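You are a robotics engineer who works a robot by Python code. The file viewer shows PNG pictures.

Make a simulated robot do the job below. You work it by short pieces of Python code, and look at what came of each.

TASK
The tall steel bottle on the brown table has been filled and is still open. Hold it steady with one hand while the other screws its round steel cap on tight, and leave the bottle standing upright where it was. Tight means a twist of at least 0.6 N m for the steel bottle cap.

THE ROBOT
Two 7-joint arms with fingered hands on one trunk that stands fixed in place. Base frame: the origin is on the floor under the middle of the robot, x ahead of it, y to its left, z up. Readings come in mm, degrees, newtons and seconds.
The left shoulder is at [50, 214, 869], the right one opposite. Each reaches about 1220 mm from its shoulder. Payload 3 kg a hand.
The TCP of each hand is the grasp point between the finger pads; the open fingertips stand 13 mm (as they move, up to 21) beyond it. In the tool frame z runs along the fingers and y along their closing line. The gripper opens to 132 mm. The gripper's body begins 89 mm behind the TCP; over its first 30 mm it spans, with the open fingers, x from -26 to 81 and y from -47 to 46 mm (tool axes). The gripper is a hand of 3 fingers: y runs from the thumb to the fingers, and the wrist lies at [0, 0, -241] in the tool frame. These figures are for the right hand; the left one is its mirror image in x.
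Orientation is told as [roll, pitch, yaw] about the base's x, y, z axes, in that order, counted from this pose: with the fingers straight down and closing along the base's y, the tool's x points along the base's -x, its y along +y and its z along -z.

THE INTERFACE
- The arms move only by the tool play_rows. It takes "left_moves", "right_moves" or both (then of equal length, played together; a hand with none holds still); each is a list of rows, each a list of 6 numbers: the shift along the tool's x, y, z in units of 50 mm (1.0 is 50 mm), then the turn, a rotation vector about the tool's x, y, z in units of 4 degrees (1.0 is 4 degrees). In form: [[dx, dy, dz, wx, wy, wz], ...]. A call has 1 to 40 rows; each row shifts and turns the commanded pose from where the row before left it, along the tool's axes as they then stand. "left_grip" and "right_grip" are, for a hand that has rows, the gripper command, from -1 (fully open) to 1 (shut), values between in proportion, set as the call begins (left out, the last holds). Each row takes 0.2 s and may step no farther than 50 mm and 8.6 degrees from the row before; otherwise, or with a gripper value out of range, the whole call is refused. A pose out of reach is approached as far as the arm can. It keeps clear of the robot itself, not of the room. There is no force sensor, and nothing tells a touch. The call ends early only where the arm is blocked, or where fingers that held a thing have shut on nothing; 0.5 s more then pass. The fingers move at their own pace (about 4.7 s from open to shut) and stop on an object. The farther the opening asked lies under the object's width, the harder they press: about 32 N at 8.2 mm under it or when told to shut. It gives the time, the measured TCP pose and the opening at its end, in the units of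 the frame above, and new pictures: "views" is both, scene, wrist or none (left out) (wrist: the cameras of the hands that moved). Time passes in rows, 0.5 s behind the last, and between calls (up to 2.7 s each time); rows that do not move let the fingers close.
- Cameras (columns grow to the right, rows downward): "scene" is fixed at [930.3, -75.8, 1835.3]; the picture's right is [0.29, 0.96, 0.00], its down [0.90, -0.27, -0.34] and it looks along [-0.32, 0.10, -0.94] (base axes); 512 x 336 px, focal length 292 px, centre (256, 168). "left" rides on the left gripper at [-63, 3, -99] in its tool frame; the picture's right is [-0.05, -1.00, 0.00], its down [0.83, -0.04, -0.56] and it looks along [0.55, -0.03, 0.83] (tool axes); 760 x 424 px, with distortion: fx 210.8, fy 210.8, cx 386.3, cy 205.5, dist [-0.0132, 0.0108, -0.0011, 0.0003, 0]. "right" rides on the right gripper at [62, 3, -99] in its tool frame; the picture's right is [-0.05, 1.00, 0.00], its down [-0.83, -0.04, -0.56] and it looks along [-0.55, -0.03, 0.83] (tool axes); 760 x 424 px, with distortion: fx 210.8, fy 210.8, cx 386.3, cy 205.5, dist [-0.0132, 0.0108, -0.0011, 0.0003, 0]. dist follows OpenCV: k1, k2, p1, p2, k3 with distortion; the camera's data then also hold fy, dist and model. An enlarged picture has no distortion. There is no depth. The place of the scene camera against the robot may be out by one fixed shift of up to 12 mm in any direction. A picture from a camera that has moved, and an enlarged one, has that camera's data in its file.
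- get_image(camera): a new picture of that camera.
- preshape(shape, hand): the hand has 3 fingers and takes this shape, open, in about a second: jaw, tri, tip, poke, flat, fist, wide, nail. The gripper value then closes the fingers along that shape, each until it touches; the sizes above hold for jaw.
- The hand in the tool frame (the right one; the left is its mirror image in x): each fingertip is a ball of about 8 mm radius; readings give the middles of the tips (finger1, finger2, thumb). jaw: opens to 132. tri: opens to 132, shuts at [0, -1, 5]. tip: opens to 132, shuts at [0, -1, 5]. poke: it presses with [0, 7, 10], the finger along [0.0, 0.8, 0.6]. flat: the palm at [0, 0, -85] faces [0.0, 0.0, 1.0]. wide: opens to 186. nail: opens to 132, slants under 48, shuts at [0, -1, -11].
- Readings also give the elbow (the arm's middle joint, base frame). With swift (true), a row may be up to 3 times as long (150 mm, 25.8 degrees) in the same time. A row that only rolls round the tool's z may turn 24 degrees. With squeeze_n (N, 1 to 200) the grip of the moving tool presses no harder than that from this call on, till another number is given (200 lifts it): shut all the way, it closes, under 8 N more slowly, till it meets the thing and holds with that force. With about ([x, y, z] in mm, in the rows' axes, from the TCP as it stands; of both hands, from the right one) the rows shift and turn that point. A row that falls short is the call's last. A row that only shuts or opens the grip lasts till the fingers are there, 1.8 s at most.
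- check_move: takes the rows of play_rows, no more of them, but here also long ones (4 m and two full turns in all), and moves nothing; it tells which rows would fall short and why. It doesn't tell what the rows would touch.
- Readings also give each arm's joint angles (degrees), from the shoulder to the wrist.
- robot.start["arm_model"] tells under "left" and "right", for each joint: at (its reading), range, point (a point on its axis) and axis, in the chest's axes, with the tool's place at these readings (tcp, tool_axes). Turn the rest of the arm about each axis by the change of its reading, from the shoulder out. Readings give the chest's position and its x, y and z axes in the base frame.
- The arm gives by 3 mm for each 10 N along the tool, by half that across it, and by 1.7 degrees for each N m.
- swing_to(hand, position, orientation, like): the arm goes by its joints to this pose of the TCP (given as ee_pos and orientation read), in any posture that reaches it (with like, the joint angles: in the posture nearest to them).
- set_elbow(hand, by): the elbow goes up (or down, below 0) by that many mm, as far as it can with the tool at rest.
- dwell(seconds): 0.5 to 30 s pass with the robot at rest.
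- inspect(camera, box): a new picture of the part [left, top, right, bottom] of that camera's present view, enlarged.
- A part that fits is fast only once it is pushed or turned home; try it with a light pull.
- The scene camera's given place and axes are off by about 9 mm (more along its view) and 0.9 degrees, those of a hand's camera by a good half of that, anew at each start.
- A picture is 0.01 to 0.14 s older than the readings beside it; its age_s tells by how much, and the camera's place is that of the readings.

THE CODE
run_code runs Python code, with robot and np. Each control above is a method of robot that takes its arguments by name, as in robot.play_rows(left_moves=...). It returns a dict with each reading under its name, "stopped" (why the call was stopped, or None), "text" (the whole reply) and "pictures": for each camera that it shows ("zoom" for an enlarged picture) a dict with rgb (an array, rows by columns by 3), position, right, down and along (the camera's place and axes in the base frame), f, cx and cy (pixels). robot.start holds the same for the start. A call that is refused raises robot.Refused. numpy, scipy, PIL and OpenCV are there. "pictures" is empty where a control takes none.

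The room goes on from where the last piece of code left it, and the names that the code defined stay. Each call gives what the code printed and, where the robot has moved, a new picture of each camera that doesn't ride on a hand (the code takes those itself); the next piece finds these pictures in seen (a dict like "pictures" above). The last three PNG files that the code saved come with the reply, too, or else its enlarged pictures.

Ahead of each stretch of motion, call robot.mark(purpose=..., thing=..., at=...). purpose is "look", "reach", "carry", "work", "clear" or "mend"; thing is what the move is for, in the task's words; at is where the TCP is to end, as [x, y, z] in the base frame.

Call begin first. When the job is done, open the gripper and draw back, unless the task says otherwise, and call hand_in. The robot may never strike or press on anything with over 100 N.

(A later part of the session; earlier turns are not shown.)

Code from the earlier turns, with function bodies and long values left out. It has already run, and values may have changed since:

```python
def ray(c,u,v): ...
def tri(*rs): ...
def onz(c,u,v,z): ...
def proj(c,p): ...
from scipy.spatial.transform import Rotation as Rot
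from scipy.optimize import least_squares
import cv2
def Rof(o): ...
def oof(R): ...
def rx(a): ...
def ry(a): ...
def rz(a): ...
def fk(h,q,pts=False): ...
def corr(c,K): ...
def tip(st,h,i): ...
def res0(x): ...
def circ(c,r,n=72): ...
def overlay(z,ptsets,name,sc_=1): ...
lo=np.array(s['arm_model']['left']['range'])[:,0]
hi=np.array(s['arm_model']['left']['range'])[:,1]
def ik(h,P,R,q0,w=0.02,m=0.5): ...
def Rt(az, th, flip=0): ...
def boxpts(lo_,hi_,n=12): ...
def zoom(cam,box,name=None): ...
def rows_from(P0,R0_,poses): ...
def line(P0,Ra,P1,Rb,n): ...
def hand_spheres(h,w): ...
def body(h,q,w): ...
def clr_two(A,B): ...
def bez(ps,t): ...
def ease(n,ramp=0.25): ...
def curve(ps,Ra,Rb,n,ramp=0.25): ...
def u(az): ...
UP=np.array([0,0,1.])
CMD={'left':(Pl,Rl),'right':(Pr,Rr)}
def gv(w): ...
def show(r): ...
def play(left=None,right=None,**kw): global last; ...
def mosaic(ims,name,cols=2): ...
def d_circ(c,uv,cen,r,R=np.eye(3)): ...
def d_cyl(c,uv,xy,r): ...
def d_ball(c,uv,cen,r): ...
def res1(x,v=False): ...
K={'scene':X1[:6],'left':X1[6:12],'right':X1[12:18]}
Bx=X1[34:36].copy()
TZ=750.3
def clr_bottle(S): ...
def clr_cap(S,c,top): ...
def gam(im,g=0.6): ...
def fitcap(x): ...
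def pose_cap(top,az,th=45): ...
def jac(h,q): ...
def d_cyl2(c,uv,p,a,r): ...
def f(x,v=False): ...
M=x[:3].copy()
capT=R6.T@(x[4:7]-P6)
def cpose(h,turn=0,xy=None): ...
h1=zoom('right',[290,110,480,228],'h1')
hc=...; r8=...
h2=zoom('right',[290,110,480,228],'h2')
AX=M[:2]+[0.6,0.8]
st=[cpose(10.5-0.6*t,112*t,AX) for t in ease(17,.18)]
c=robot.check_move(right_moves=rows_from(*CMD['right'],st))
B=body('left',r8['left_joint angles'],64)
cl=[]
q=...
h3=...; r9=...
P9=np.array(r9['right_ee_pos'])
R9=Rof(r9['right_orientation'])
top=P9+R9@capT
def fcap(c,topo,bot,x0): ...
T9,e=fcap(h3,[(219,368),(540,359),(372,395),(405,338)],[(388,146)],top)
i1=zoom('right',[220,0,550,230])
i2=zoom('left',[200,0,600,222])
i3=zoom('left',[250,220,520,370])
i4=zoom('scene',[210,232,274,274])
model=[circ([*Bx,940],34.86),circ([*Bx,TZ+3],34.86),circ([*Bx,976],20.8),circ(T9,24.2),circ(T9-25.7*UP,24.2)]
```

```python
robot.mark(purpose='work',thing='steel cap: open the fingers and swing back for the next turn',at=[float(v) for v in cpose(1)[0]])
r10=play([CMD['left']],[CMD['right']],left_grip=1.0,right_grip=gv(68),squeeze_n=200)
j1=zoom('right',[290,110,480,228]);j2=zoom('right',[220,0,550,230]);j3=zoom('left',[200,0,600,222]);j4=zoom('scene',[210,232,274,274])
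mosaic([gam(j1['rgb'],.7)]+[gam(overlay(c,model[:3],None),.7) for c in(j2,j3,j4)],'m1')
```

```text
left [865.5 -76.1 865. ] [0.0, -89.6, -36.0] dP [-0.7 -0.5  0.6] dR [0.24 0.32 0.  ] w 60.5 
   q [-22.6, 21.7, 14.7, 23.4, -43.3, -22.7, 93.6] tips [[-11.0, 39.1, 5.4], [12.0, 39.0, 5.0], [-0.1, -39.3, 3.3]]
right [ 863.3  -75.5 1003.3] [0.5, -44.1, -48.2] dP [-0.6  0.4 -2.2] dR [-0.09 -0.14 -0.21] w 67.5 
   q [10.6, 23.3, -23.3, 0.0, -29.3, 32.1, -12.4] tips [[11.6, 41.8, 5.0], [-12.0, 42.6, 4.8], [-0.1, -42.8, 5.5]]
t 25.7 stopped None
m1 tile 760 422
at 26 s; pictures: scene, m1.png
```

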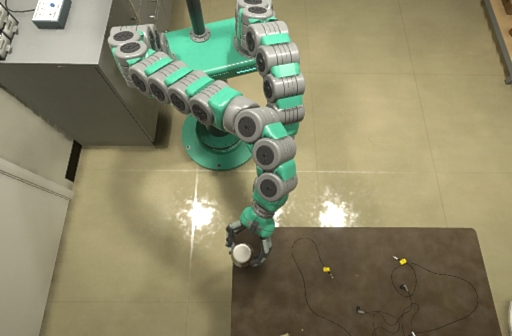

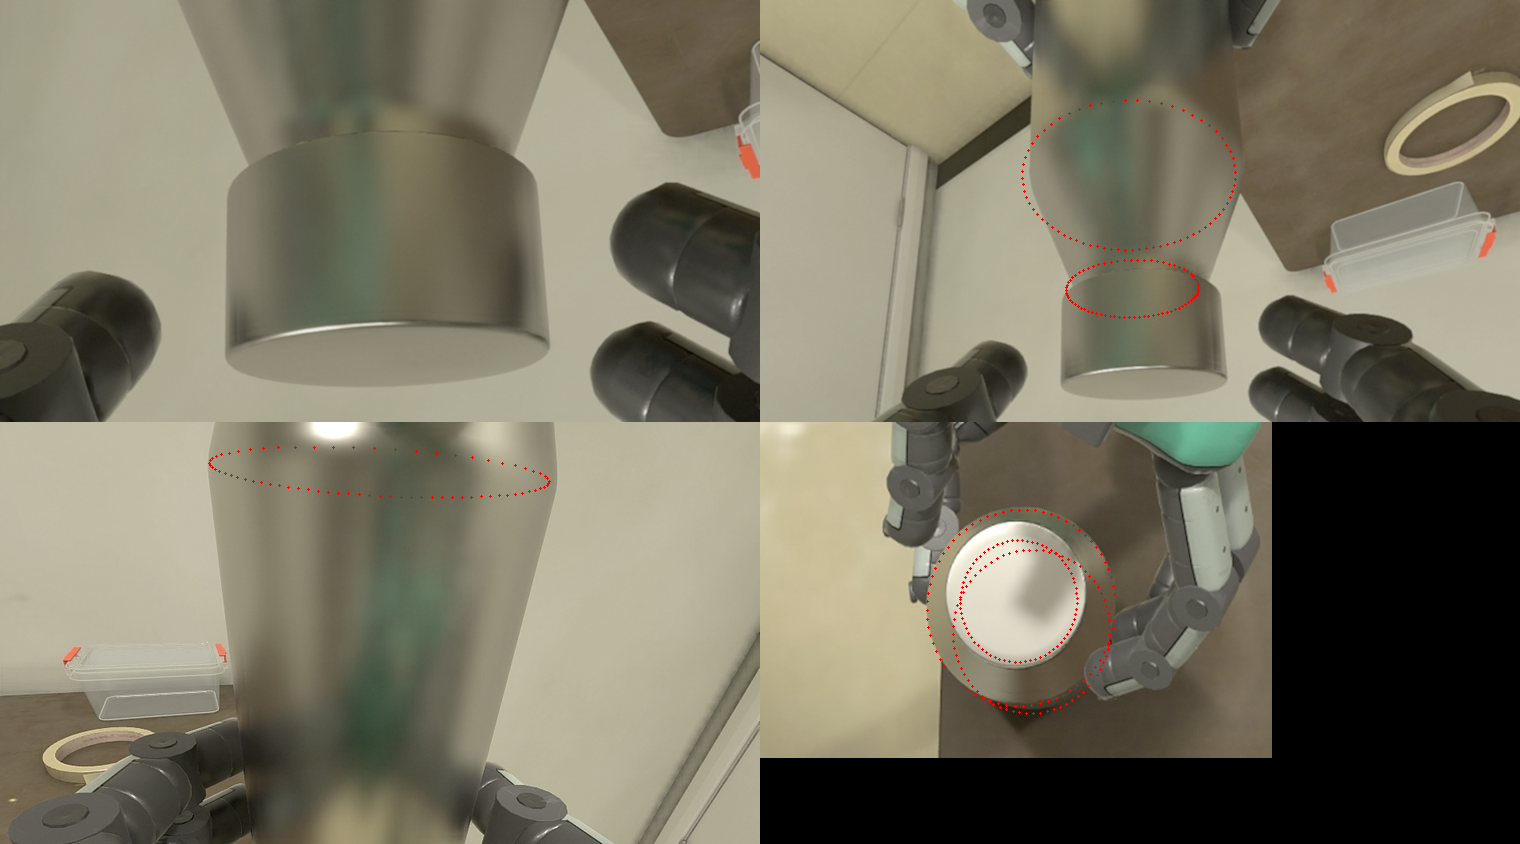

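```python
from scipy.ndimage import map_coordinates,gaussian_filter
def edge_pts(img,pts,nrm,w):
    g=gaussian_filter(np.sqrt(img.astype(float)),(0.8,0.8,0));ts=np.arange(-w,w+.01,.25);out=[];sc_=[]
    for p,n_ in zip(pts,nrm):
        xy=p+ts[:,None]*n_;v=np.stack([map_coordinates(g[...,k],[xy[:,1],xy[:,0]],order=1,mode='nearest') for k in range(3)],1)
        d=np.linalg.norm(v[6:]-v[:-6],axis=1);i=d.argmax();out.append(xy[i+3]);sc_.append(d[i])
    return np.array(out),np.array(sc_)
KC=0.39
def feats(c,x):
    cx_,cy_,zt,zn=x[:4];o=c['position'];v=np.array([cx_,cy_])-o[:2];D=np.linalg.norm(v);a0=np.arctan2(-v[1],-v[0]);F=[]
    def P(r,a,z):return np.array([cx_+r*np.cos(a0+a),cy_+r*np.sin(a0+a),z])
    for sg in(-1,1):
        a=sg*np.arccos(24.29/D)
        for z in np.linspace(zt-23,zt-3,10):F.append((P(24.29,a,z),P(24.29,a,z+1)))
        a=sg*np.arccos((20.8+KC*(zn-o[2]))/D)
        for z in np.linspace(zn-26,zn-4,14):F.append((P(20.8+KC*(zn-z),a,z),P(20.8+KC*(zn-z-1),a,z+1)))
    for a in np.radians(np.linspace(130,230,12)):F.append((P(23.6,a,zt),P(23.6,a+.01,zt)))
    for a in np.radians(np.linspace(-65,65,14)):F.append((P(24.1,a,zt-25.7),P(24.1,a+.01,zt-25.7)))
    F=np.array(F);p=proj(c,F[:,0]);t=proj(c,F[:,1])-p;t/=np.linalg.norm(t,axis=1)[:,None]
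    return p,np.stack([-t[:,1],t[:,0]],1)
def autofit(z,x0,ws=(16,8,4,3)):
    c=corr(z,K);x=np.array(x0,float)
    for w in ws:
        p,n_=feats(c,x);e,sc_=edge_pts(z['rgb'],p,n_,w);ok=(p[:,1]>3)&(p[:,1]<418)&(sc_>0.12)
        so=least_squares(lambda x:(((feats(c,x)[0]-e)*n_).sum(1))[ok],x,loss='soft_l1',f_scale=.7);x=so.x
    im=gam(z['rgb'],.7).copy()
    for a in feats(c,x)[0]:cv2.circle(im,tuple(int(round(t)) for t in a),1,(255,0,0),-1)
    return x,np.median(abs(so.fun)),im
ims=[]
for nm,z,x0 in(('h1',h1,[866.6,-81,1016,977]),('h2',h2,[868,-80.2,1012.4,977]),('h3',h3,[869.3,-79.2,1009,980]),('j1',j1,[869,-76.5,1007,979])):
    x,e,im=autofit(z,x0);print(nm,x,round(x[2]-x[3],2),round(e,2));ims.append(im)
mosaic(ims,'m1')
```

```text
h1 [ 866.9   -81.2  1015.49  975.81] 39.68 0.6
h2 [ 867.69  -79.68 1011.95  976.01] 35.94 1.21
h3 [ 869.94  -79.76 1008.27  977.27] 31.01 0.52
j1 [ 869.11  -76.82 1006.84  975.73] 31.11 0.27
m1 tile 760 422
at 26 s; pictures: m1.png
```

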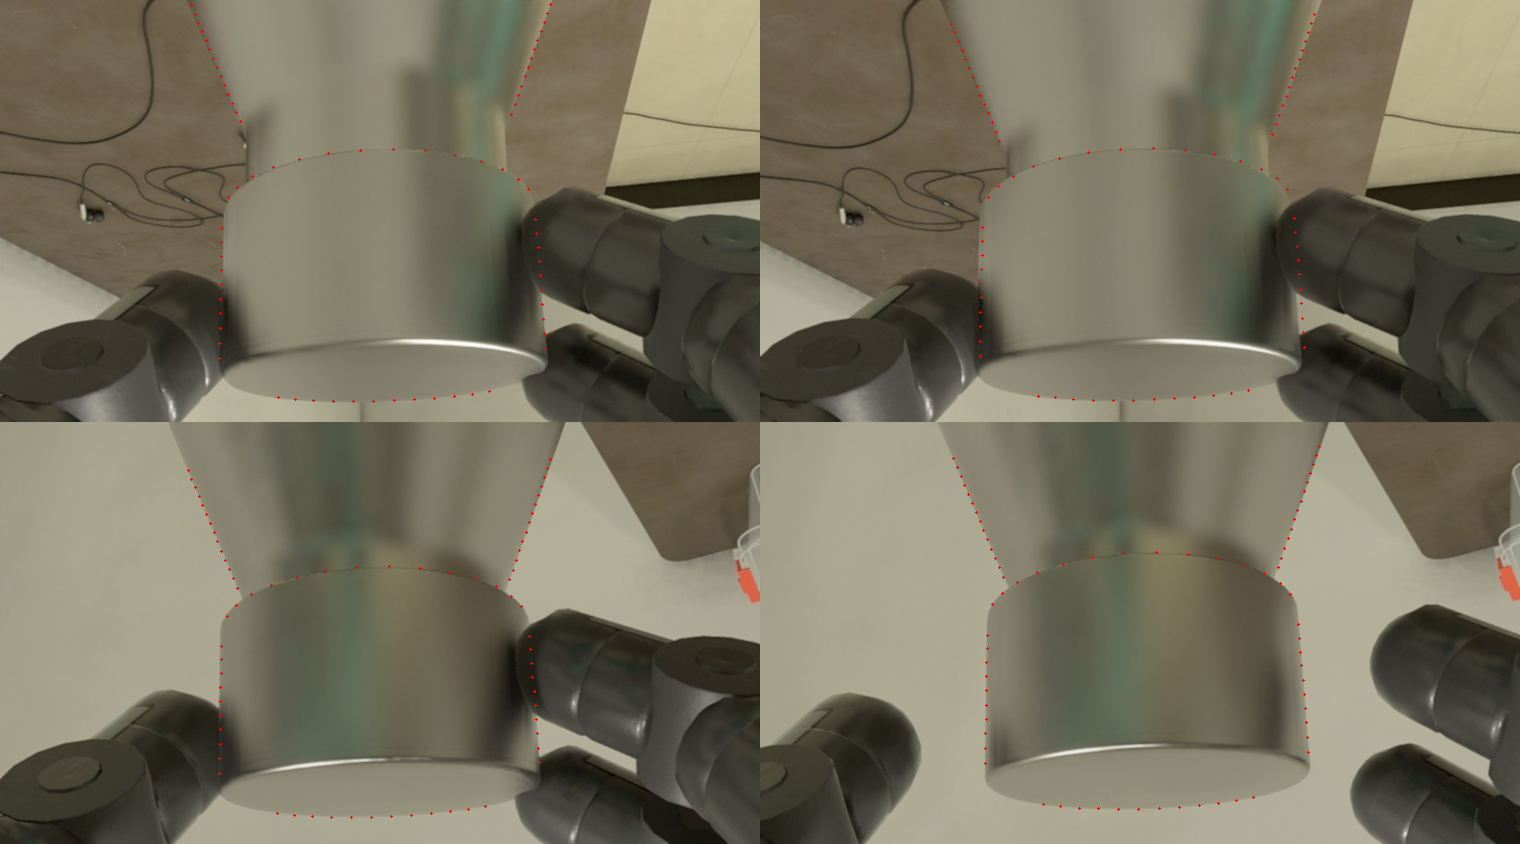

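```python
GT=np.array([0,-0.5,4.6])
def gpose(xyz,az,th=44):
    R=Rt(az,th);return (np.array(xyz,float)-R@GT,R)
Pc,Rc=CMD['right'];g0=Pc+Rc@GT;print(g0,oof(Rc))
g1_=np.array([867.3,-80.3,994.0])
back=[gpose(g0+(g1_-g0)*min(1,1.6*t),-48+116*t) for t in ease(17,.18)]
nxt=[gpose(g1_+np.array([2.2,3,1])*t,68-116*t) for t in ease(17,.18)]
print(np.linalg.norm(np.array(rows_from(*CMD['right'],back))[:,3:],axis=1).max()*4)
c=robot.check_move(right_moves=rows_from(*CMD['right'],back+nxt));print(c['text'])
if 'every row is in reach' in c['text']:
    robot.mark(purpose='work',thing='steel cap: open the fingers and swing back for the next turn',at=[float(v) for v in back[-1][0]])
    r11=play(None,back,views='wrist');print([l for l in r11['text'].split('\n') if 'reach' in l or 'block' in l])
    k1=zoom('right',[290,115,480,233]);k2=zoom('scene',[210,232,274,274])
    x,e,im=autofit(k1,[867,-80,1007,976]);print(x,x[2]-x[3],e)
    print('tips centre',np.array(r11['right_ee_pos'])+Rof(r11['right_orientation'])@GT)
    mosaic([im,gam(overlay(k2,model[:1],None),.7)],'m1')
```

```text
[ 865.74  -78.63 1002.16] [  0.44 -43.94 -47.95]
8.320675105485241
every row is in reach
right fingertips at the last pose, as now bent (base frame): [[896.0, -43.0, 986.0], [908.0, -55.0, 1003.0], [839.0, -106.0, 994.0]]
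left [865.9 -76.5 865. ] [-2.3, -89.7, -33.7] dP [-0.3 -0.9  0.6] dR [ 0.17  0.25 -0.  ] w 60.5 
   q [-22.7, 21.8, 14.7, 23.3, -43.2, -22.7, 93.6] tips [[-11.0, 39.1, 5.4], [12.0, 39.0, 5.0], [-0.1, -39.3, 3.3]]
right [866.9 -83.9 996.3] [-0.1, -43.9, 67.9] dP [ 1.3 -0.8 -1. ] dR [-0.12 -0.03 -0.17] w 68.3 
   q [37.4, 25.7, -19.8, -2.0, 47.1, 28.6, -148.9] tips [[11.6, 41.8, 5.0], [-12.0, 42.6, 4.8], [-0.1, -42.8, 5.5]]
t 29.5 stopped None
[]
[ 867.78  -79.87 1005.73  974.23] 31.50172727131212 0.523265856947592
tips centre [868.57 -81.14 992.99]
m1 tile 760 422
at 30 s; pictures: scene, right.png, m1.png
```

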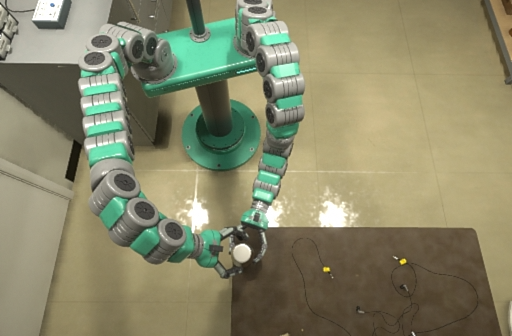

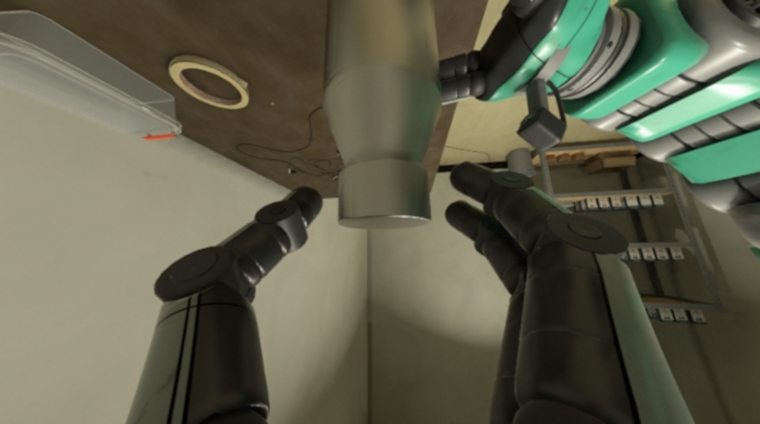

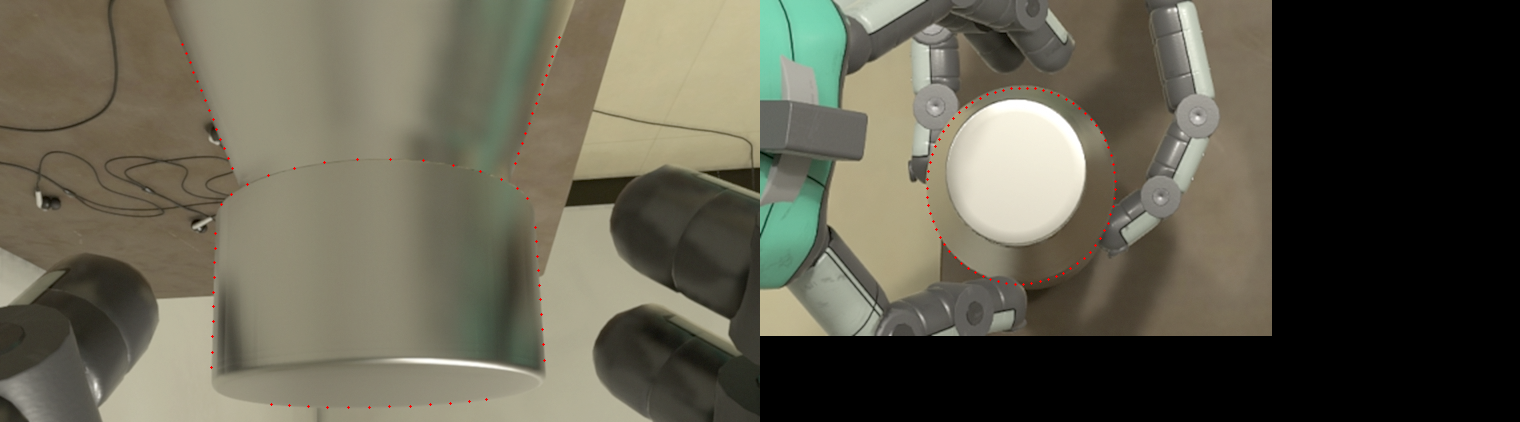

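```python
def simq(q,poses,Wt):
    q=np.array(q,float);out=[];p0,r0=fk('right',q)
    for P,R in poses:
        for pp,rr in line(p0,r0,P,R,3):
            for it in range(2):
                p,r=fk('right',q);J=jac('right',q)/Wt
                q=np.clip(q+(J.T@np.linalg.solve(J@J.T+0.01*np.eye(6),np.r_[pp-p,300*Rot.from_matrix(rr@r.T).as_rotvec()]))/Wt,lo,hi)
        p0,r0=P,R;out.append(q.copy())
    return np.array(out)
for Wt in([1]*7,np.sqrt([1,3,2,4,1,3,1]),[1,3,2,4,1,3,1]):
    Wt=np.array(Wt,float)
    print(Wt,simq(r8['right_joint angles'],st,Wt)[-1].round(0),simq(r10['right_joint angles'],back,Wt)[-1].round(0))
    print(simq(r11['right_joint angles'],nxt,Wt)[2::2].round(0))
print(robot.check_move(right_moves=rows_from(*CMD['right'],nxt+back))['text'])
```

```text
[1. 1. 1. 1. 1. 1. 1.] [ 11.  23. -23.  -0. -30.  32. -13.] [  23.   21.  -11.    6.   51.   26. -164.]
[[  48.   21.  -27.    2.   55.   23. -143.]
 [  55.   16.  -34.    5.   68.   18. -133.]
 [  49.   11.  -36.    9.   75.   15. -121.]
 [  35.   11.  -33.   12.   55.   12.  -94.]
 [  30.   12.  -33.   10.   22.   15.  -53.]
 [  26.   17.  -31.    5.   -5.   22.  -26.]
 [  15.   22.  -26.    1.  -25.   30.  -15.]
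 [   9.   24.  -23.   -1.  -31.   33.  -13.]]
[1.   1.73 1.41 2.   1.   1.73 1.  ] [  8.  22. -22.   2. -28.  31. -12.] [ 141.  -24.   25.   37.  119.   39. -164.]
[[  49.   23.  -28.    0.   52.   24. -140.]
 [  59.   17.  -36.    2.   60.   19. -125.]
 [  62.   10.  -36.    5.   75.   15. -113.]
 [  40.   10.  -35.   10.   56.   13.  -91.]
 [  31.   12.  -33.   10.   22.   15.  -53.]
 [  24.   17.  -30.    6.   -5.   22.  -26.]
 [  13.   21.  -24.    3.  -24.   29.  -14.]
 [   7.   23.  -21.    1.  -30.   31.  -12.]]
[1. 3. 2. 4. 1. 3. 1.] [  1.  21. -17.   4. -28.  29. -11.] [ 141.  -21.  -20.    0.  164.   33. -167.]
[[  50.   24.  -29.   -1.   47.   24. -136.]
 [  61.   20.  -36.   -1.   46.   20. -117.]
 [  90.   10.  -36.   -5.   62.   17.  -91.]
 [ 108.   -8.  -36.   -8.  106.   14.  -75.]
 [ 109.  -12.  -36.   -7.  106.   16.  -53.]
 [ 112.  -17.  -30.   -5.  115.   20.  -39.]
 [ 123.  -22.  -21.   -3.  125.   24.  -28.]
 [ 128.  -23.  -17.   -2.  128.   27.  -24.]]
every row is in reach
right fingertips at the last pose, as now bent (base frame): [[826.0, -72.0, 985.0], [832.0, -56.0, 1002.0], [908.0, -96.0, 993.0]]
at 30 s; pictures: scene
```

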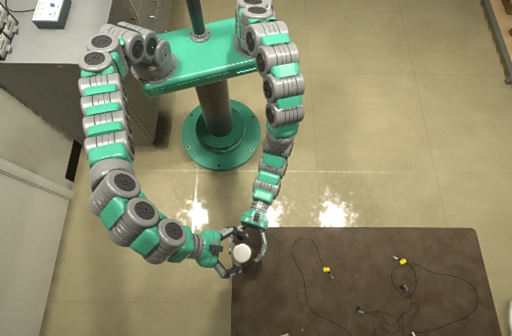

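```python
GA=np.array([866.5,-79.0,994.0]);GB=np.array([869.5,-77.3,995.2])
nxt=[gpose(GA+(GB-GA)*t,68-116*t) for t in ease(18,.18)]
robot.mark(purpose='work',thing='steel cap: screw it clockwise onto the bottle',at=[float(v) for v in nxt[-1][0]])
r12=play(None,[gpose(GA,68)]*7,right_grip=1.0)
def look(name,x0,box=[290,115,480,233]):
    k1=zoom('right',box);k2=zoom('scene',[210,232,274,274]);k3=zoom('left',[200,0,600,222]);k4=zoom('left',[250,220,520,370])
    x,e,im=autofit(k1,x0);print('fit',x,'cap over neck base',round(x[2]-x[3],2),round(e,2))
    mosaic([im]+[gam(overlay(c,model[:2],None),.7) for c in(k2,k3,k4)],name);return k1,k2,k3,k4
if 38<r12['right_grip_width']<48 and not r12['stopped']:
    r13=play(None,nxt);print([l for l in r13['text'].split('\n') if 'reach' in l or 'block' in l])
    L13=look('m1',[869,-77,1005.5,975.7])
```

```text
left [866.  -76.3 865.3] [-1.6, -89.7, -34.6] dP [-0.2 -0.7  0.9] dR [ 0.17  0.25 -0.2 ] w 60.6 
   q [-22.6, 21.8, 14.7, 23.3, -43.2, -22.7, 93.6] tips [[-11.0, 39.1, 5.4], [12.0, 39.0, 5.0], [-0.1, -39.3, 3.3]]
right [864.4 -81.7 996.9] [0.0, -43.9, 67.7] dP [-0.4  0.1 -0.4] dR [-0.09  0.04 -0.3 ] w 41.9 
   q [37.5, 25.7, -19.9, -2.0, 47.1, 28.6, -148.6] tips [[11.9, 26.0, 5.0], [-12.1, 26.4, 4.4], [0.2, -30.8, 3.0]]
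t 32.0 stopped None
left [867.2 -76.3 865.1] [-19.3, -89.8, -16.9] dP [ 1.  -0.7  0.7] dR [ 0.06  0.19 -0.2 ] w 60.9 
   q [-22.6, 21.7, 14.7, 23.3, -43.3, -22.7, 93.8] tips [[-11.0, 39.1, 5.4], [12.0, 39.0, 5.0], [-0.1, -39.3, 3.3]]
right [867.4 -74.6 995.9] [0.4, -43.9, -48.4] dP [-0.3 -0.  -2.6] dR [ 0.27 -0.15 -0.12] w 42.1 
   q [9.1, 24.0, -22.4, -0.4, -31.2, 32.3, -12.8] tips [[11.9, 26.0, 5.0], [-12.1, 26.4, 4.4], [0.2, -30.8, 3.0]]
t 36.1 stopped None
[]
fit [ 870.34  -78.86 1006.34  976.83] cap over neck base 29.51 0.4
m1 tile 760 422
at 36 s; pictures: scene, m1.png
```

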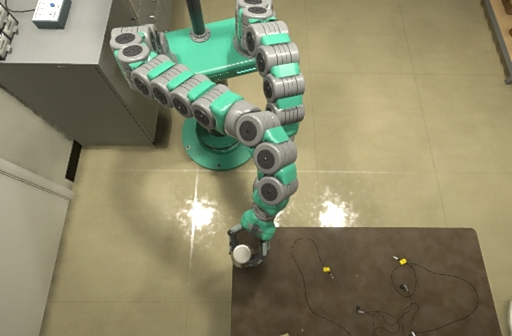

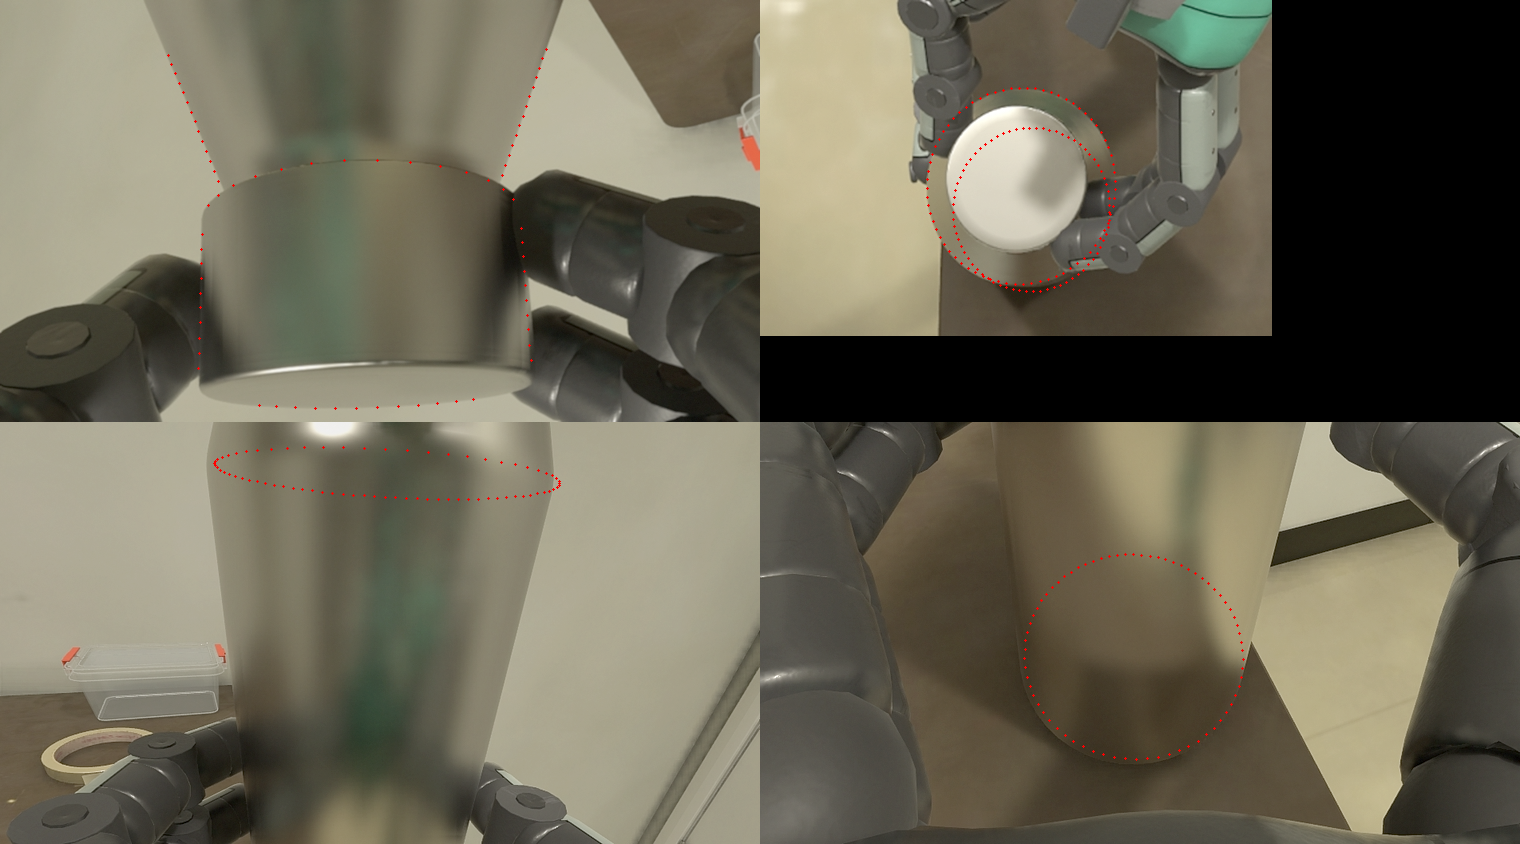

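```python
def twist(r):
    return [np.degrees(Rot.from_matrix(Rof(r[h+'_orientation'])@CMD[h][1].T).as_rotvec())[2] for h in('left','right')]
g0=GB.copy();GA=np.array([866.9,-79.0,992.8]);GB=np.array([868.9,-77.3,993.8])
back=[CMD['right']]*3+[gpose(g0+(GA-g0)*t,-48+116*t) for t in ease(17,.18)]
azs=[68,39,10,-19,-48]
def piece(a0,a1,n=5):return [gpose(GA+(GB-GA)*(68-a)/116,a) for a in a0+(a1-a0)*ease(n,.2)]
c=robot.check_move(right_moves=rows_from(*CMD['right'],back+piece(68,-48,18)));print(c['text'])
assert 'every row is in reach' in c['text']
robot.mark(purpose='work',thing='steel cap: open the fingers and swing back for the next turn',at=[float(v) for v in back[-1][0]])
r=play(None,[CMD['right']],right_grip=gv(66))
assert r['right_grip_width']>58
r14=play(None,back[3:])
L14=look('m1',[867.8,-79.9,1004.3,974.3])
print('tips centre',np.array(r14['right_ee_pos'])+Rof(r14['right_orientation'])@GT)
```

```text
every row is in reach
right fingertips at the last pose, as now bent (base frame): [[884.0, -53.0, 985.0], [895.0, -66.0, 1002.0], [846.0, -97.0, 995.0]]
left [866.4 -76.3 865.3] [-2.7, -89.7, -33.5] dP [ 0.2 -0.7  0.9] dR [ 0.17  0.25 -0.2 ] w 60.8 
   q [-22.6, 21.7, 14.7, 23.4, -43.2, -22.7, 93.6] tips [[-11.0, 39.1, 5.4], [12.0, 39.0, 5.0], [-0.1, -39.3, 3.3]]
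right [868.3 -73.7 997.6] [0.4, -44.1, -48.6] dP [ 0.6  0.9 -0.9] dR [ 0.12 -0.28 -0.32] w 65.5 
   q [8.9, 24.0, -22.3, -0.4, -31.3, 32.4, -12.8] tips [[12.1, 40.1, 4.7], [-11.3, 40.5, 4.6], [0.1, -42.1, 4.0]]
t 37.8 stopped None
left [866.8 -76.6 865.3] [-0.4, -89.7, -35.7] dP [ 0.6 -1.   0.9] dR [ 0.17  0.24 -0.1 ] w 60.8 
   q [-22.6, 21.8, 14.7, 23.3, -43.1, -22.7, 93.6] tips [[-11.0, 39.1, 5.4], [12.0, 39.0, 5.0], [-0.1, -39.3, 3.3]]
right [866.7 -81.  995.6] [-0.3, -43.8, 68.1] dP [ 1.5  0.8 -0.5] dR [-0.27 -0.13 -0.11] w 65.5 
   q [36.3, 24.9, -19.2, -0.7, 48.7, 27.9, -151.3] tips [[12.1, 40.1, 4.7], [-12.2, 41.2, 4.8], [0.1, -42.1, 4.0]]
t 41.7 stopped None
fit [ 867.44  -79.17 1006.09  975.79] cap over neck base 30.3 0.51
m1 tile 760 422
tips centre [868.37 -78.24 992.28]
at 42 s; pictures: scene, m1.png
```

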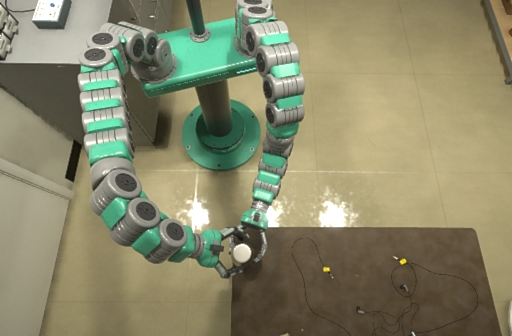

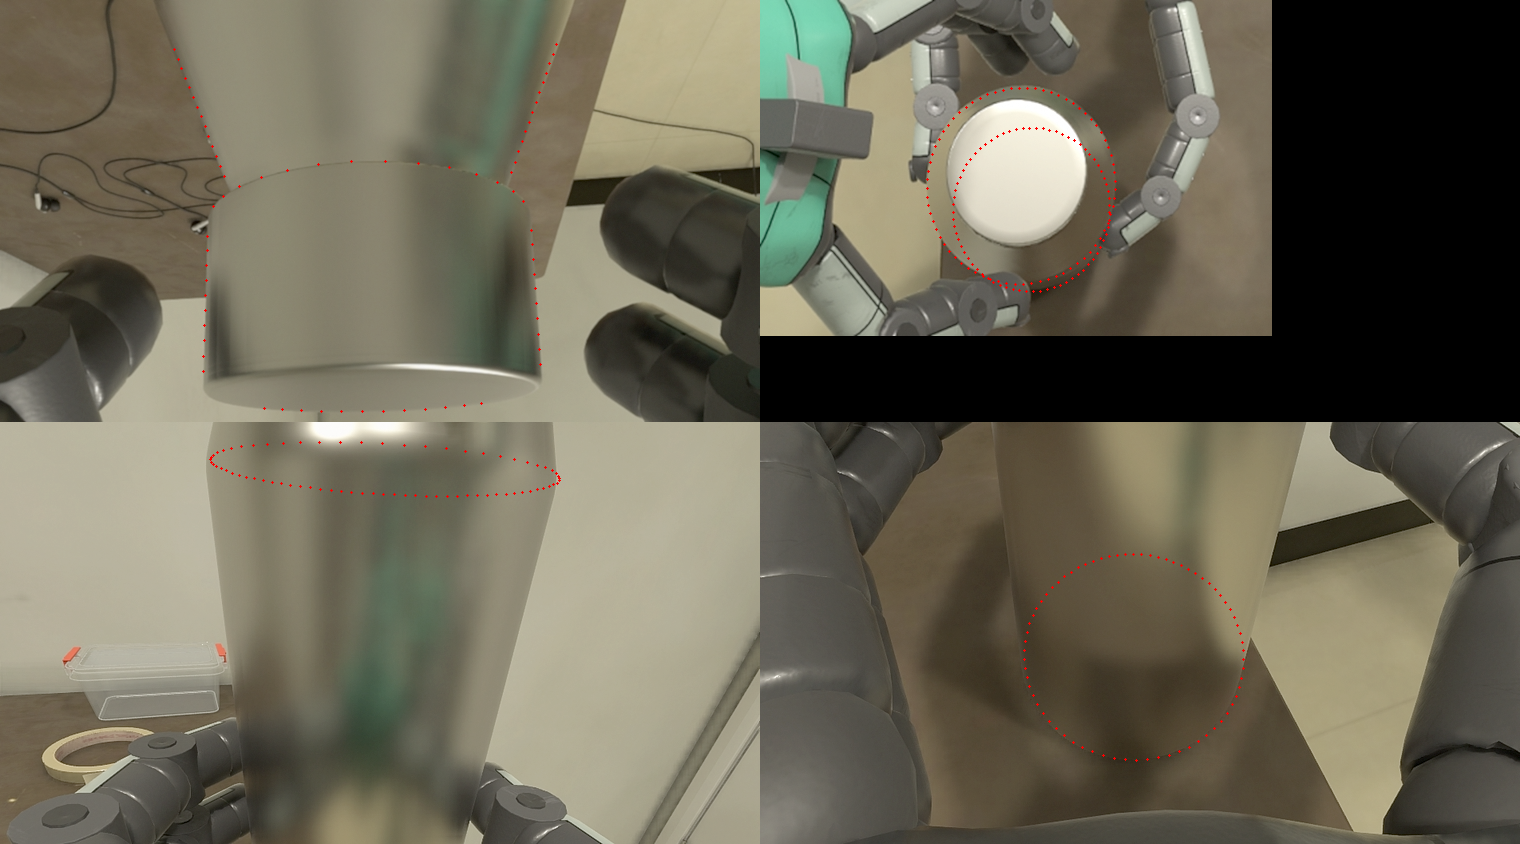

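```python
GA=np.array([866.3,-79.4,992.8]);GB=np.array([868.7,-77.5,993.0])
robot.mark(purpose='work',thing='steel cap: screw it clockwise onto the bottle',at=[float(v) for v in gpose(GB,-48)[0]])
r15=play(None,[gpose(GA,68)]*6,right_grip=1.0)
assert 38<r15['right_grip_width']<49
AZ=68
for a in(28,0,-25,-48):
    r=play(None,piece(AZ,a,int(np.ceil((AZ-a)/6.6))));AZ=a;tw=twist(r);print('AZ',AZ,'twist',np.round(tw,2),[l for l in r['text'].split('\n') if 'reach' in l or 'block' in l])
    if tw[0]<-0.5 or tw[1]>0.35 or r['stopped']:break
L16=look('m1',[868.5,-79,1005.3,975.8])
```

```text
left [866.6 -76.8 865.3] [16.1, -89.7, -52.2] dP [ 0.4 -1.2  0.9] dR [ 0.24  0.18 -0.1 ] w 60.8 
   q [-22.6, 21.8, 14.7, 23.4, -43.2, -22.7, 93.5] tips [[-11.0, 39.1, 5.4], [12.0, 39.0, 5.0], [-0.1, -39.3, 3.3]]
right [866.  -82.1 994.3] [-0.3, -43.8, 68.1] dP [ 1.4  0.1 -1.8] dR [-0.27 -0.13 -0.11] w 41.9 
   q [36.7, 24.8, -19.4, -0.7, 48.8, 27.9, -151.3] tips [[12.0, 27.0, 5.6], [-11.3, 27.7, 4.4], [0.3, -29.8, 3.0]]
t 44.2 stopped None
left [866.8 -76.6 865.7] [25.9, -89.6, -62.1] dP [ 0.6 -1.   1.3] dR [ 0.35  0.19 -0.2 ] w 60.8 
   q [-22.5, 21.8, 14.6, 23.3, -43.3, -22.7, 93.6] tips [[-11.0, 39.1, 5.4], [12.0, 39.0, 5.0], [-0.3, -39.0, 3.9]]
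right [865.5 -79.7 994.7] [0.3, -44.1, 28.0] dP [ 1.4  0.1 -1.5] dR [0.24 0.01 0.21] w 41.9 
   q [43.2, 11.9, -32.3, 10.9, 77.3, 15.1, -133.9] tips [[12.0, 27.0, 5.6], [-11.3, 27.7, 4.4], [0.3, -29.8, 3.0]]
t 46.7 stopped None
AZ 28 twist [-0.2   0.21] []
left [865.6 -76.9 865.7] [-19.2, -89.8, -17.0] dP [-0.6 -1.3  1.3] dR [ 0.06  0.19 -0.2 ] w 60.8 
   q [-22.5, 21.8, 14.6, 23.3, -43.2, -22.7, 93.8] tips [[-11.0, 39.1, 5.4], [12.0, 39.0, 5.0], [-0.3, -39.0, 3.9]]
right [865.  -76.4 994.4] [-0.2, -43.6, 0.2] dP [ 0.5  1.4 -1.8] dR [-0.15  0.4   0.06] w 41.9 
   q [26.4, 11.5, -29.7, 13.4, 40.3, 11.5, -81.4] tips [[12.0, 27.0, 5.6], [-11.4, 25.5, 5.1], [0.3, -29.8, 3.0]]
t 48.8 stopped None
AZ 0 twist [-0.2   0.06] []
left [865.6 -77.2 865.8] [-43.7, -89.7, 7.7] dP [-0.6 -1.6  1.4] dR [-0.04  0.3  -0.  ] w 60.9 
   q [-22.5, 21.8, 14.6, 23.3, -43.2, -22.7, 93.9] tips [[-11.0, 39.1, 5.4], [12.0, 39.0, 5.0], [-0.3, -39.0, 3.9]]
right [867.3 -75.6 995. ] [0.2, -43.7, -25.1] dP [ 1.8  0.5 -1.3] dR [0.26 0.21 0.04] w 41.9 
   q [24.3, 15.8, -29.9, 7.3, -1.3, 20.2, -29.0] tips [[12.0, 27.0, 5.6], [-11.4, 25.5, 5.1], [0.3, -29.8, 3.0]]
t 50.0 stopped None
AZ -25 twist [-0.    0.04] []
left [865.8 -77.1 866.2] [-38.8, -89.7, 2.8] dP [-0.4 -1.5  1.8] dR [-0.01  0.3   0.  ] w 60.9 
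   q [-22.5, 21.7, 14.6, 23.3, -43.2, -22.7, 93.9] tips [[-11.0, 39.1, 5.4], [12.0, 39.0, 5.0], [-0.3, -39.0, 3.9]]
right [869.2 -76.2 995.7] [-0.3, -44.0, -47.9] dP [ 2.3 -1.4 -0.6] dR [-0.14  0.16 -0.11] w 41.9 
   q [9.0, 24.0, -22.3, -0.3, -31.4, 32.3, -13.1] tips [[12.0, 27.0, 5.6], [-11.4, 25.5, 5.1], [0.3, -29.8, 3.0]]
t 51.4 stopped None
AZ -48 twist [ 0.   -0.11] []
fit [ 869.62  -77.62 1005.58  977.06] cap over neck base 28.52 0.59
m1 tile 760 422
at 51 s; pictures: scene, m1.png
```

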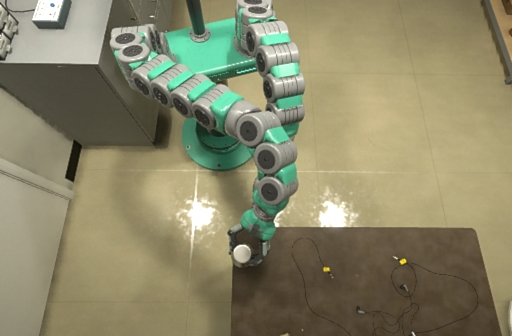

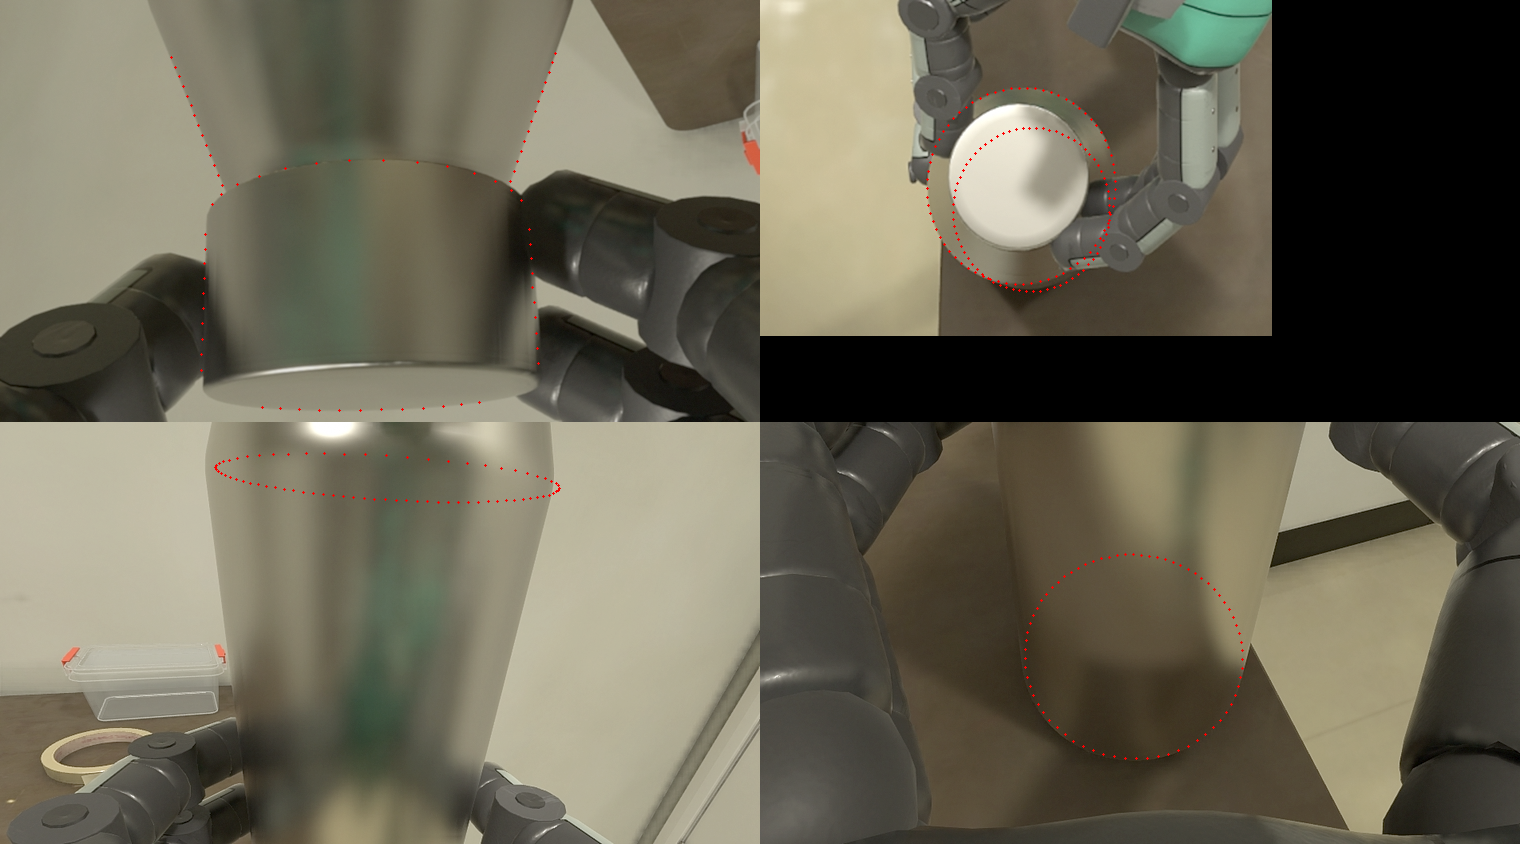

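```python
def regrip(GAn,GBn):
    global GA,GB,AZ
    g0=CMD['right'][0]+CMD['right'][1]@GT;GA=np.array(GAn);GB=np.array(GBn)
    nb=int(np.ceil((68-AZ)/6.85))
    back=[gpose(g0+(GA-g0)*t,AZ+(68-AZ)*t) for t in ease(nb,.18)]
    c=robot.check_move(right_moves=rows_from(*CMD['right'],back+piece(68,-48,18)))
    assert 'every row is in reach' in c['text'],c['text']
    robot.mark(purpose='work',thing='steel cap: open the fingers and swing back for the next turn',at=[float(v) for v in back[-1][0]])
    r=play(None,[CMD['right']],right_grip=gv(66));assert r['right_grip_width']>58
    r=play(None,back);AZ=68
    assert 'out of reach' not in r['text'] and not r['stopped']
    k1=zoom('right',[290,115,480,233]);x,e,im=autofit(k1,[867.6,-79.5,1004.8,975.6]);tc=np.array(r['right_ee_pos'])+Rof(r['right_orientation'])@GT
    print('fit',x,round(x[2]-x[3],2),e,'tips centre',tc)
    assert np.linalg.norm(tc[:2]-x[:2])<3
    robot.mark(purpose='work',thing='steel cap: screw it clockwise onto the bottle',at=[float(v) for v in gpose(GB,-48)[0]])
    r=play(None,[gpose(GA,68)]*6,right_grip=1.0);assert 38<r['right_grip_width']<49
regrip([866.3,-79.4,992.0],[868.5,-77.5,991.0])
for a in(40,12,-18,-48):
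    r=play(None,piece(AZ,a,int(np.ceil((AZ-a)/6.6))));AZ=a;tw=twist(r);print('AZ',AZ,'twist',np.round(tw,2),[l for l in r['text'].split('\n') if 'reach' in l or 'block' in l])
    if tw[0]<-0.5 or tw[1]>0.5 or r['stopped']:break
L17=look('m1',[868.5,-79,1003.5,975.8])
```

```text
left [866.9 -77.7 864.2] [-5.8, -89.7, -30.4] dP [ 0.7 -2.1 -0.2] dR [ 0.15  0.26 -0.2 ] w 60.5 
   q [-22.6, 21.7, 14.6, 23.4, -43.1, -22.7, 93.6] tips [[-11.0, 39.1, 5.4], [12.0, 39.0, 5.0], [-0.3, -39.0, 3.9]]
right [869.3 -74.7 995.3] [-0.1, -43.9, -47.9] dP [ 2.4  0.1 -1. ] dR [0.03 0.12 0.03] w 65.3 
   q [8.6, 24.1, -22.1, -0.4, -31.6, 32.4, -13.3] tips [[12.9, 40.9, 5.1], [-12.2, 40.6, 5.2], [-0.1, -41.9, 4.1]]
t 53.4 stopped None
left [867.1 -77.3 864.1] [4.2, -89.7, -40.2] dP [ 0.9 -1.7 -0.3] dR [ 0.19  0.23 -0.  ] w 60.5 
   q [-22.5, 21.8, 14.6, 23.4, -43.1, -22.7, 93.6] tips [[-11.0, 39.1, 5.4], [12.0, 39.0, 5.0], [-0.3, -39.0, 3.9]]
right [866.1 -81.7 995.7] [0.0, -44.0, 67.9] dP [1.5 0.5 0.4] dR [ 0.  -0.  -0.1] w 65.3 
   q [35.9, 24.2, -18.9, 0.2, 50.1, 27.5, -152.8] tips [[12.9, 40.9, 5.1], [-12.2, 40.6, 5.2], [-0.1, -41.9, 4.1]]
t 57.2 stopped None
fit [ 867.38  -78.79 1004.72  975.62] 29.1 0.5253123440393304 tips centre [867.77 -78.93 992.39]
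left [866.8 -77.3 864.2] [10.1, -89.7, -46.4] dP [ 0.6 -1.7 -0.2] dR [ 0.22  0.21 -0.3 ] w 60.5 
   q [-22.5, 21.8, 14.6, 23.4, -43.2, -22.7, 93.5] tips [[-11.0, 39.1, 5.4], [12.0, 39.0, 5.0], [-0.3, -39.0, 3.9]]
right [865.8 -81.4 994.1] [0.3, -44.1, 67.5] dP [ 1.2  0.8 -1.2] dR [ 0.17  0.16 -0.29] w 42.2 
   q [35.8, 24.3, -18.8, 0.1, 50.0, 27.6, -152.7] tips [[12.2, 26.9, 5.4], [-12.0, 27.9, 4.4], [-0.8, -29.3, 3.0]]
t 59.7 stopped None
left [866.5 -77.3 865.2] [6.2, -89.7, -42.4] dP [ 0.3 -1.7  0.8] dR [ 0.2   0.22 -0.2 ] w 60.6 
   q [-22.4, 21.8, 14.6, 23.3, -43.3, -22.7, 93.7] tips [[-11.0, 39.1, 5.4], [12.0, 39.0, 5.0], [-0.3, -39.0, 3.9]]
right [865.7 -80.2 994.5] [0.3, -43.8, 39.9] dP [ 1.6  0.4 -0.6] dR [0.04 0.29 0.11] w 42.3 
   q [48.9, 15.0, -31.6, 7.3, 71.1, 17.9, -139.5] tips [[12.2, 26.9, 5.4], [-12.0, 27.9, 4.4], [-0.8, -29.3, 3.0]]
t 61.7 stopped None
AZ 40 twist [-0.2   0.11] []
left [866.5 -77.3 865.2] [-20.8, -89.7, -15.3] dP [ 0.3 -1.7  0.8] dR [ 0.08  0.29 -0.1 ] w 60.9 
   q [-22.5, 21.8, 14.6, 23.4, -43.1, -22.7, 93.7] tips [[-11.0, 39.1, 5.4], [12.0, 39.0, 5.0], [-0.3, -39.0, 3.9]]
right [864.7 -78.7 993.7] [0.0, -44.0, 12.2] dP [ 0.6 -0.  -1.1] dR [0.  0.  0.2] w 42.3 
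   q [29.4, 11.2, -29.4, 14.3, 63.2, 11.5, -112.9] tips [[12.2, 26.9, 5.4], [-12.0, 27.9, 4.4], [-0.8, -29.3, 3.0]]
t 63.2 stopped None
AZ 12 twist [-0.1  0.2] []
left [866.8 -77.8 865.4] [-40.5, -89.6, 3.5] dP [ 0.6 -2.2  1. ] dR [-0.03  0.4  -1.  ] w 61.2 
   q [-21.9, 21.8, 14.2, 23.2, -44.1, -22.7, 94.8] tips [[-11.5, 40.0, 4.6], [12.0, 39.0, 5.0], [-0.3, -39.0, 3.9]]
right [867.2 -75.4 993.9] [0.0, -44.1, -17.3] dP [ 2.2  1.1 -0.7] dR [-0.03 -0.1   0.7 ] w 42.5 
   q [24.0, 13.8, -29.8, 10.1, 8.6, 16.1, -40.8] tips [[11.8, 26.9, 3.9], [-11.9, 27.2, 5.3], [-0.6, -29.9, 4.1]]
t 64.7 stopped None
AZ -18 twist [-1.   0.7] []
code33:15: RuntimeWarning: invalid value encountered in arccos
  a=sg*np.arccos((20.8+KC*(zn-o[2]))/D)
fit [ 870.44  -76.93 1004.28  976.69] cap over neck base 27.59 0.56
m1 tile 760 422
at 65 s; pictures: scene, m1.png
```

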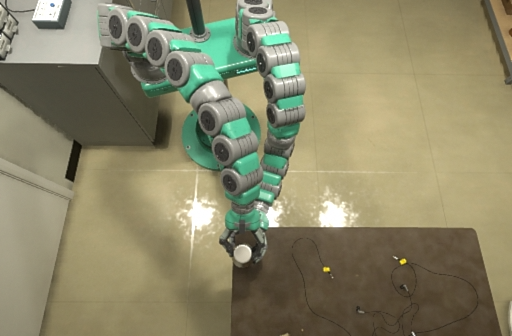

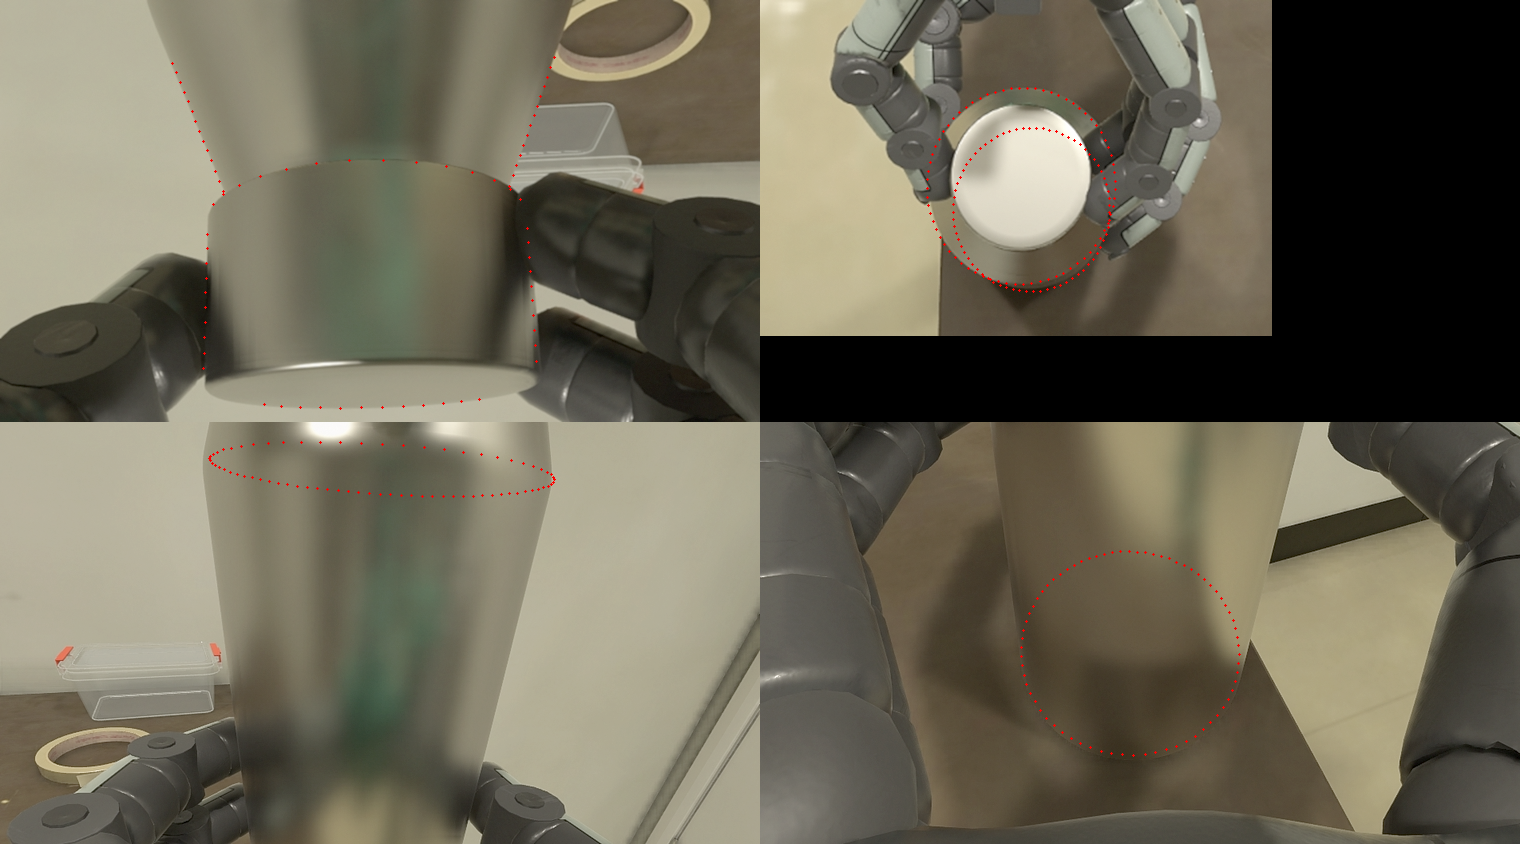

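```python
robot.mark(purpose='work',thing='steel cap: tighten it',at=[float(v) for v in gpose(GB,-40)[0]])
for a in(-28,-38):
    r=play(None,piece(AZ,a,3));AZ=a;tw=twist(r);print('AZ',AZ,'twist',np.round(tw,2),'Nm',round(-(tw[0]+.13)/1.7,2),[l for l in r['text'].split('\n') if 'reach' in l or 'block' in l])
    if tw[0]<-1.6 or r['stopped']:break
L18=look('m1',[870,-77,1004,976.5])
```

```text
left [865.3 -78.8 865.2] [-41.2, -89.6, 3.8] dP [-0.9 -3.2  0.8] dR [-0.03  0.4  -1.4 ] w 61.0 
   q [-21.6, 21.9, 14.0, 23.2, -44.6, -22.7, 95.3] tips [[-12.2, 40.1, 6.5], [12.0, 40.1, 5.2], [0.2, -37.7, 3.5]]
right [867.4 -73.7 993.1] [-0.3, -43.8, -26.8] dP [ 1.9  2.2 -1.4] dR [-0.1   0.28  0.99] w 42.7 
   q [23.8, 16.7, -29.7, 6.4, -5.0, 21.5, -26.4] tips [[12.1, 24.9, 3.5], [-12.1, 27.3, 2.9], [-0.3, -31.5, 4.3]]
t 65.7 stopped None
AZ -28 twist [-1.4   0.99] Nm 0.75 []
left [865.1 -79.  865.3] [-33.1, -89.5, -4.6] dP [-1.1 -3.4  0.9] dR [ 0.03  0.5  -1.7 ] w 61.5 
   q [-21.3, 21.9, 13.9, 23.1, -45.0, -22.7, 95.6] tips [[-11.9, 41.0, 6.1], [12.0, 40.1, 5.2], [0.2, -37.7, 3.5]]
right [868.  -73.4 993. ] [-0.3, -43.9, -36.6] dP [ 1.9  1.9 -1.4] dR [-0.11  0.21  1.19] w 42.7 
   q [19.1, 20.1, -27.5, 3.2, -17.8, 26.9, -17.5] tips [[12.1, 24.9, 3.5], [-12.1, 27.3, 2.9], [-0.3, -31.5, 4.3]]
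t 66.8 stopped None
AZ -38 twist [-1.7   1.19] Nm 0.92 []
fit [ 873.14  -78.96 1004.23  977.21] cap over neck base 27.02 0.63
m1 tile 760 422
at 67 s; pictures: scene, m1.png
```

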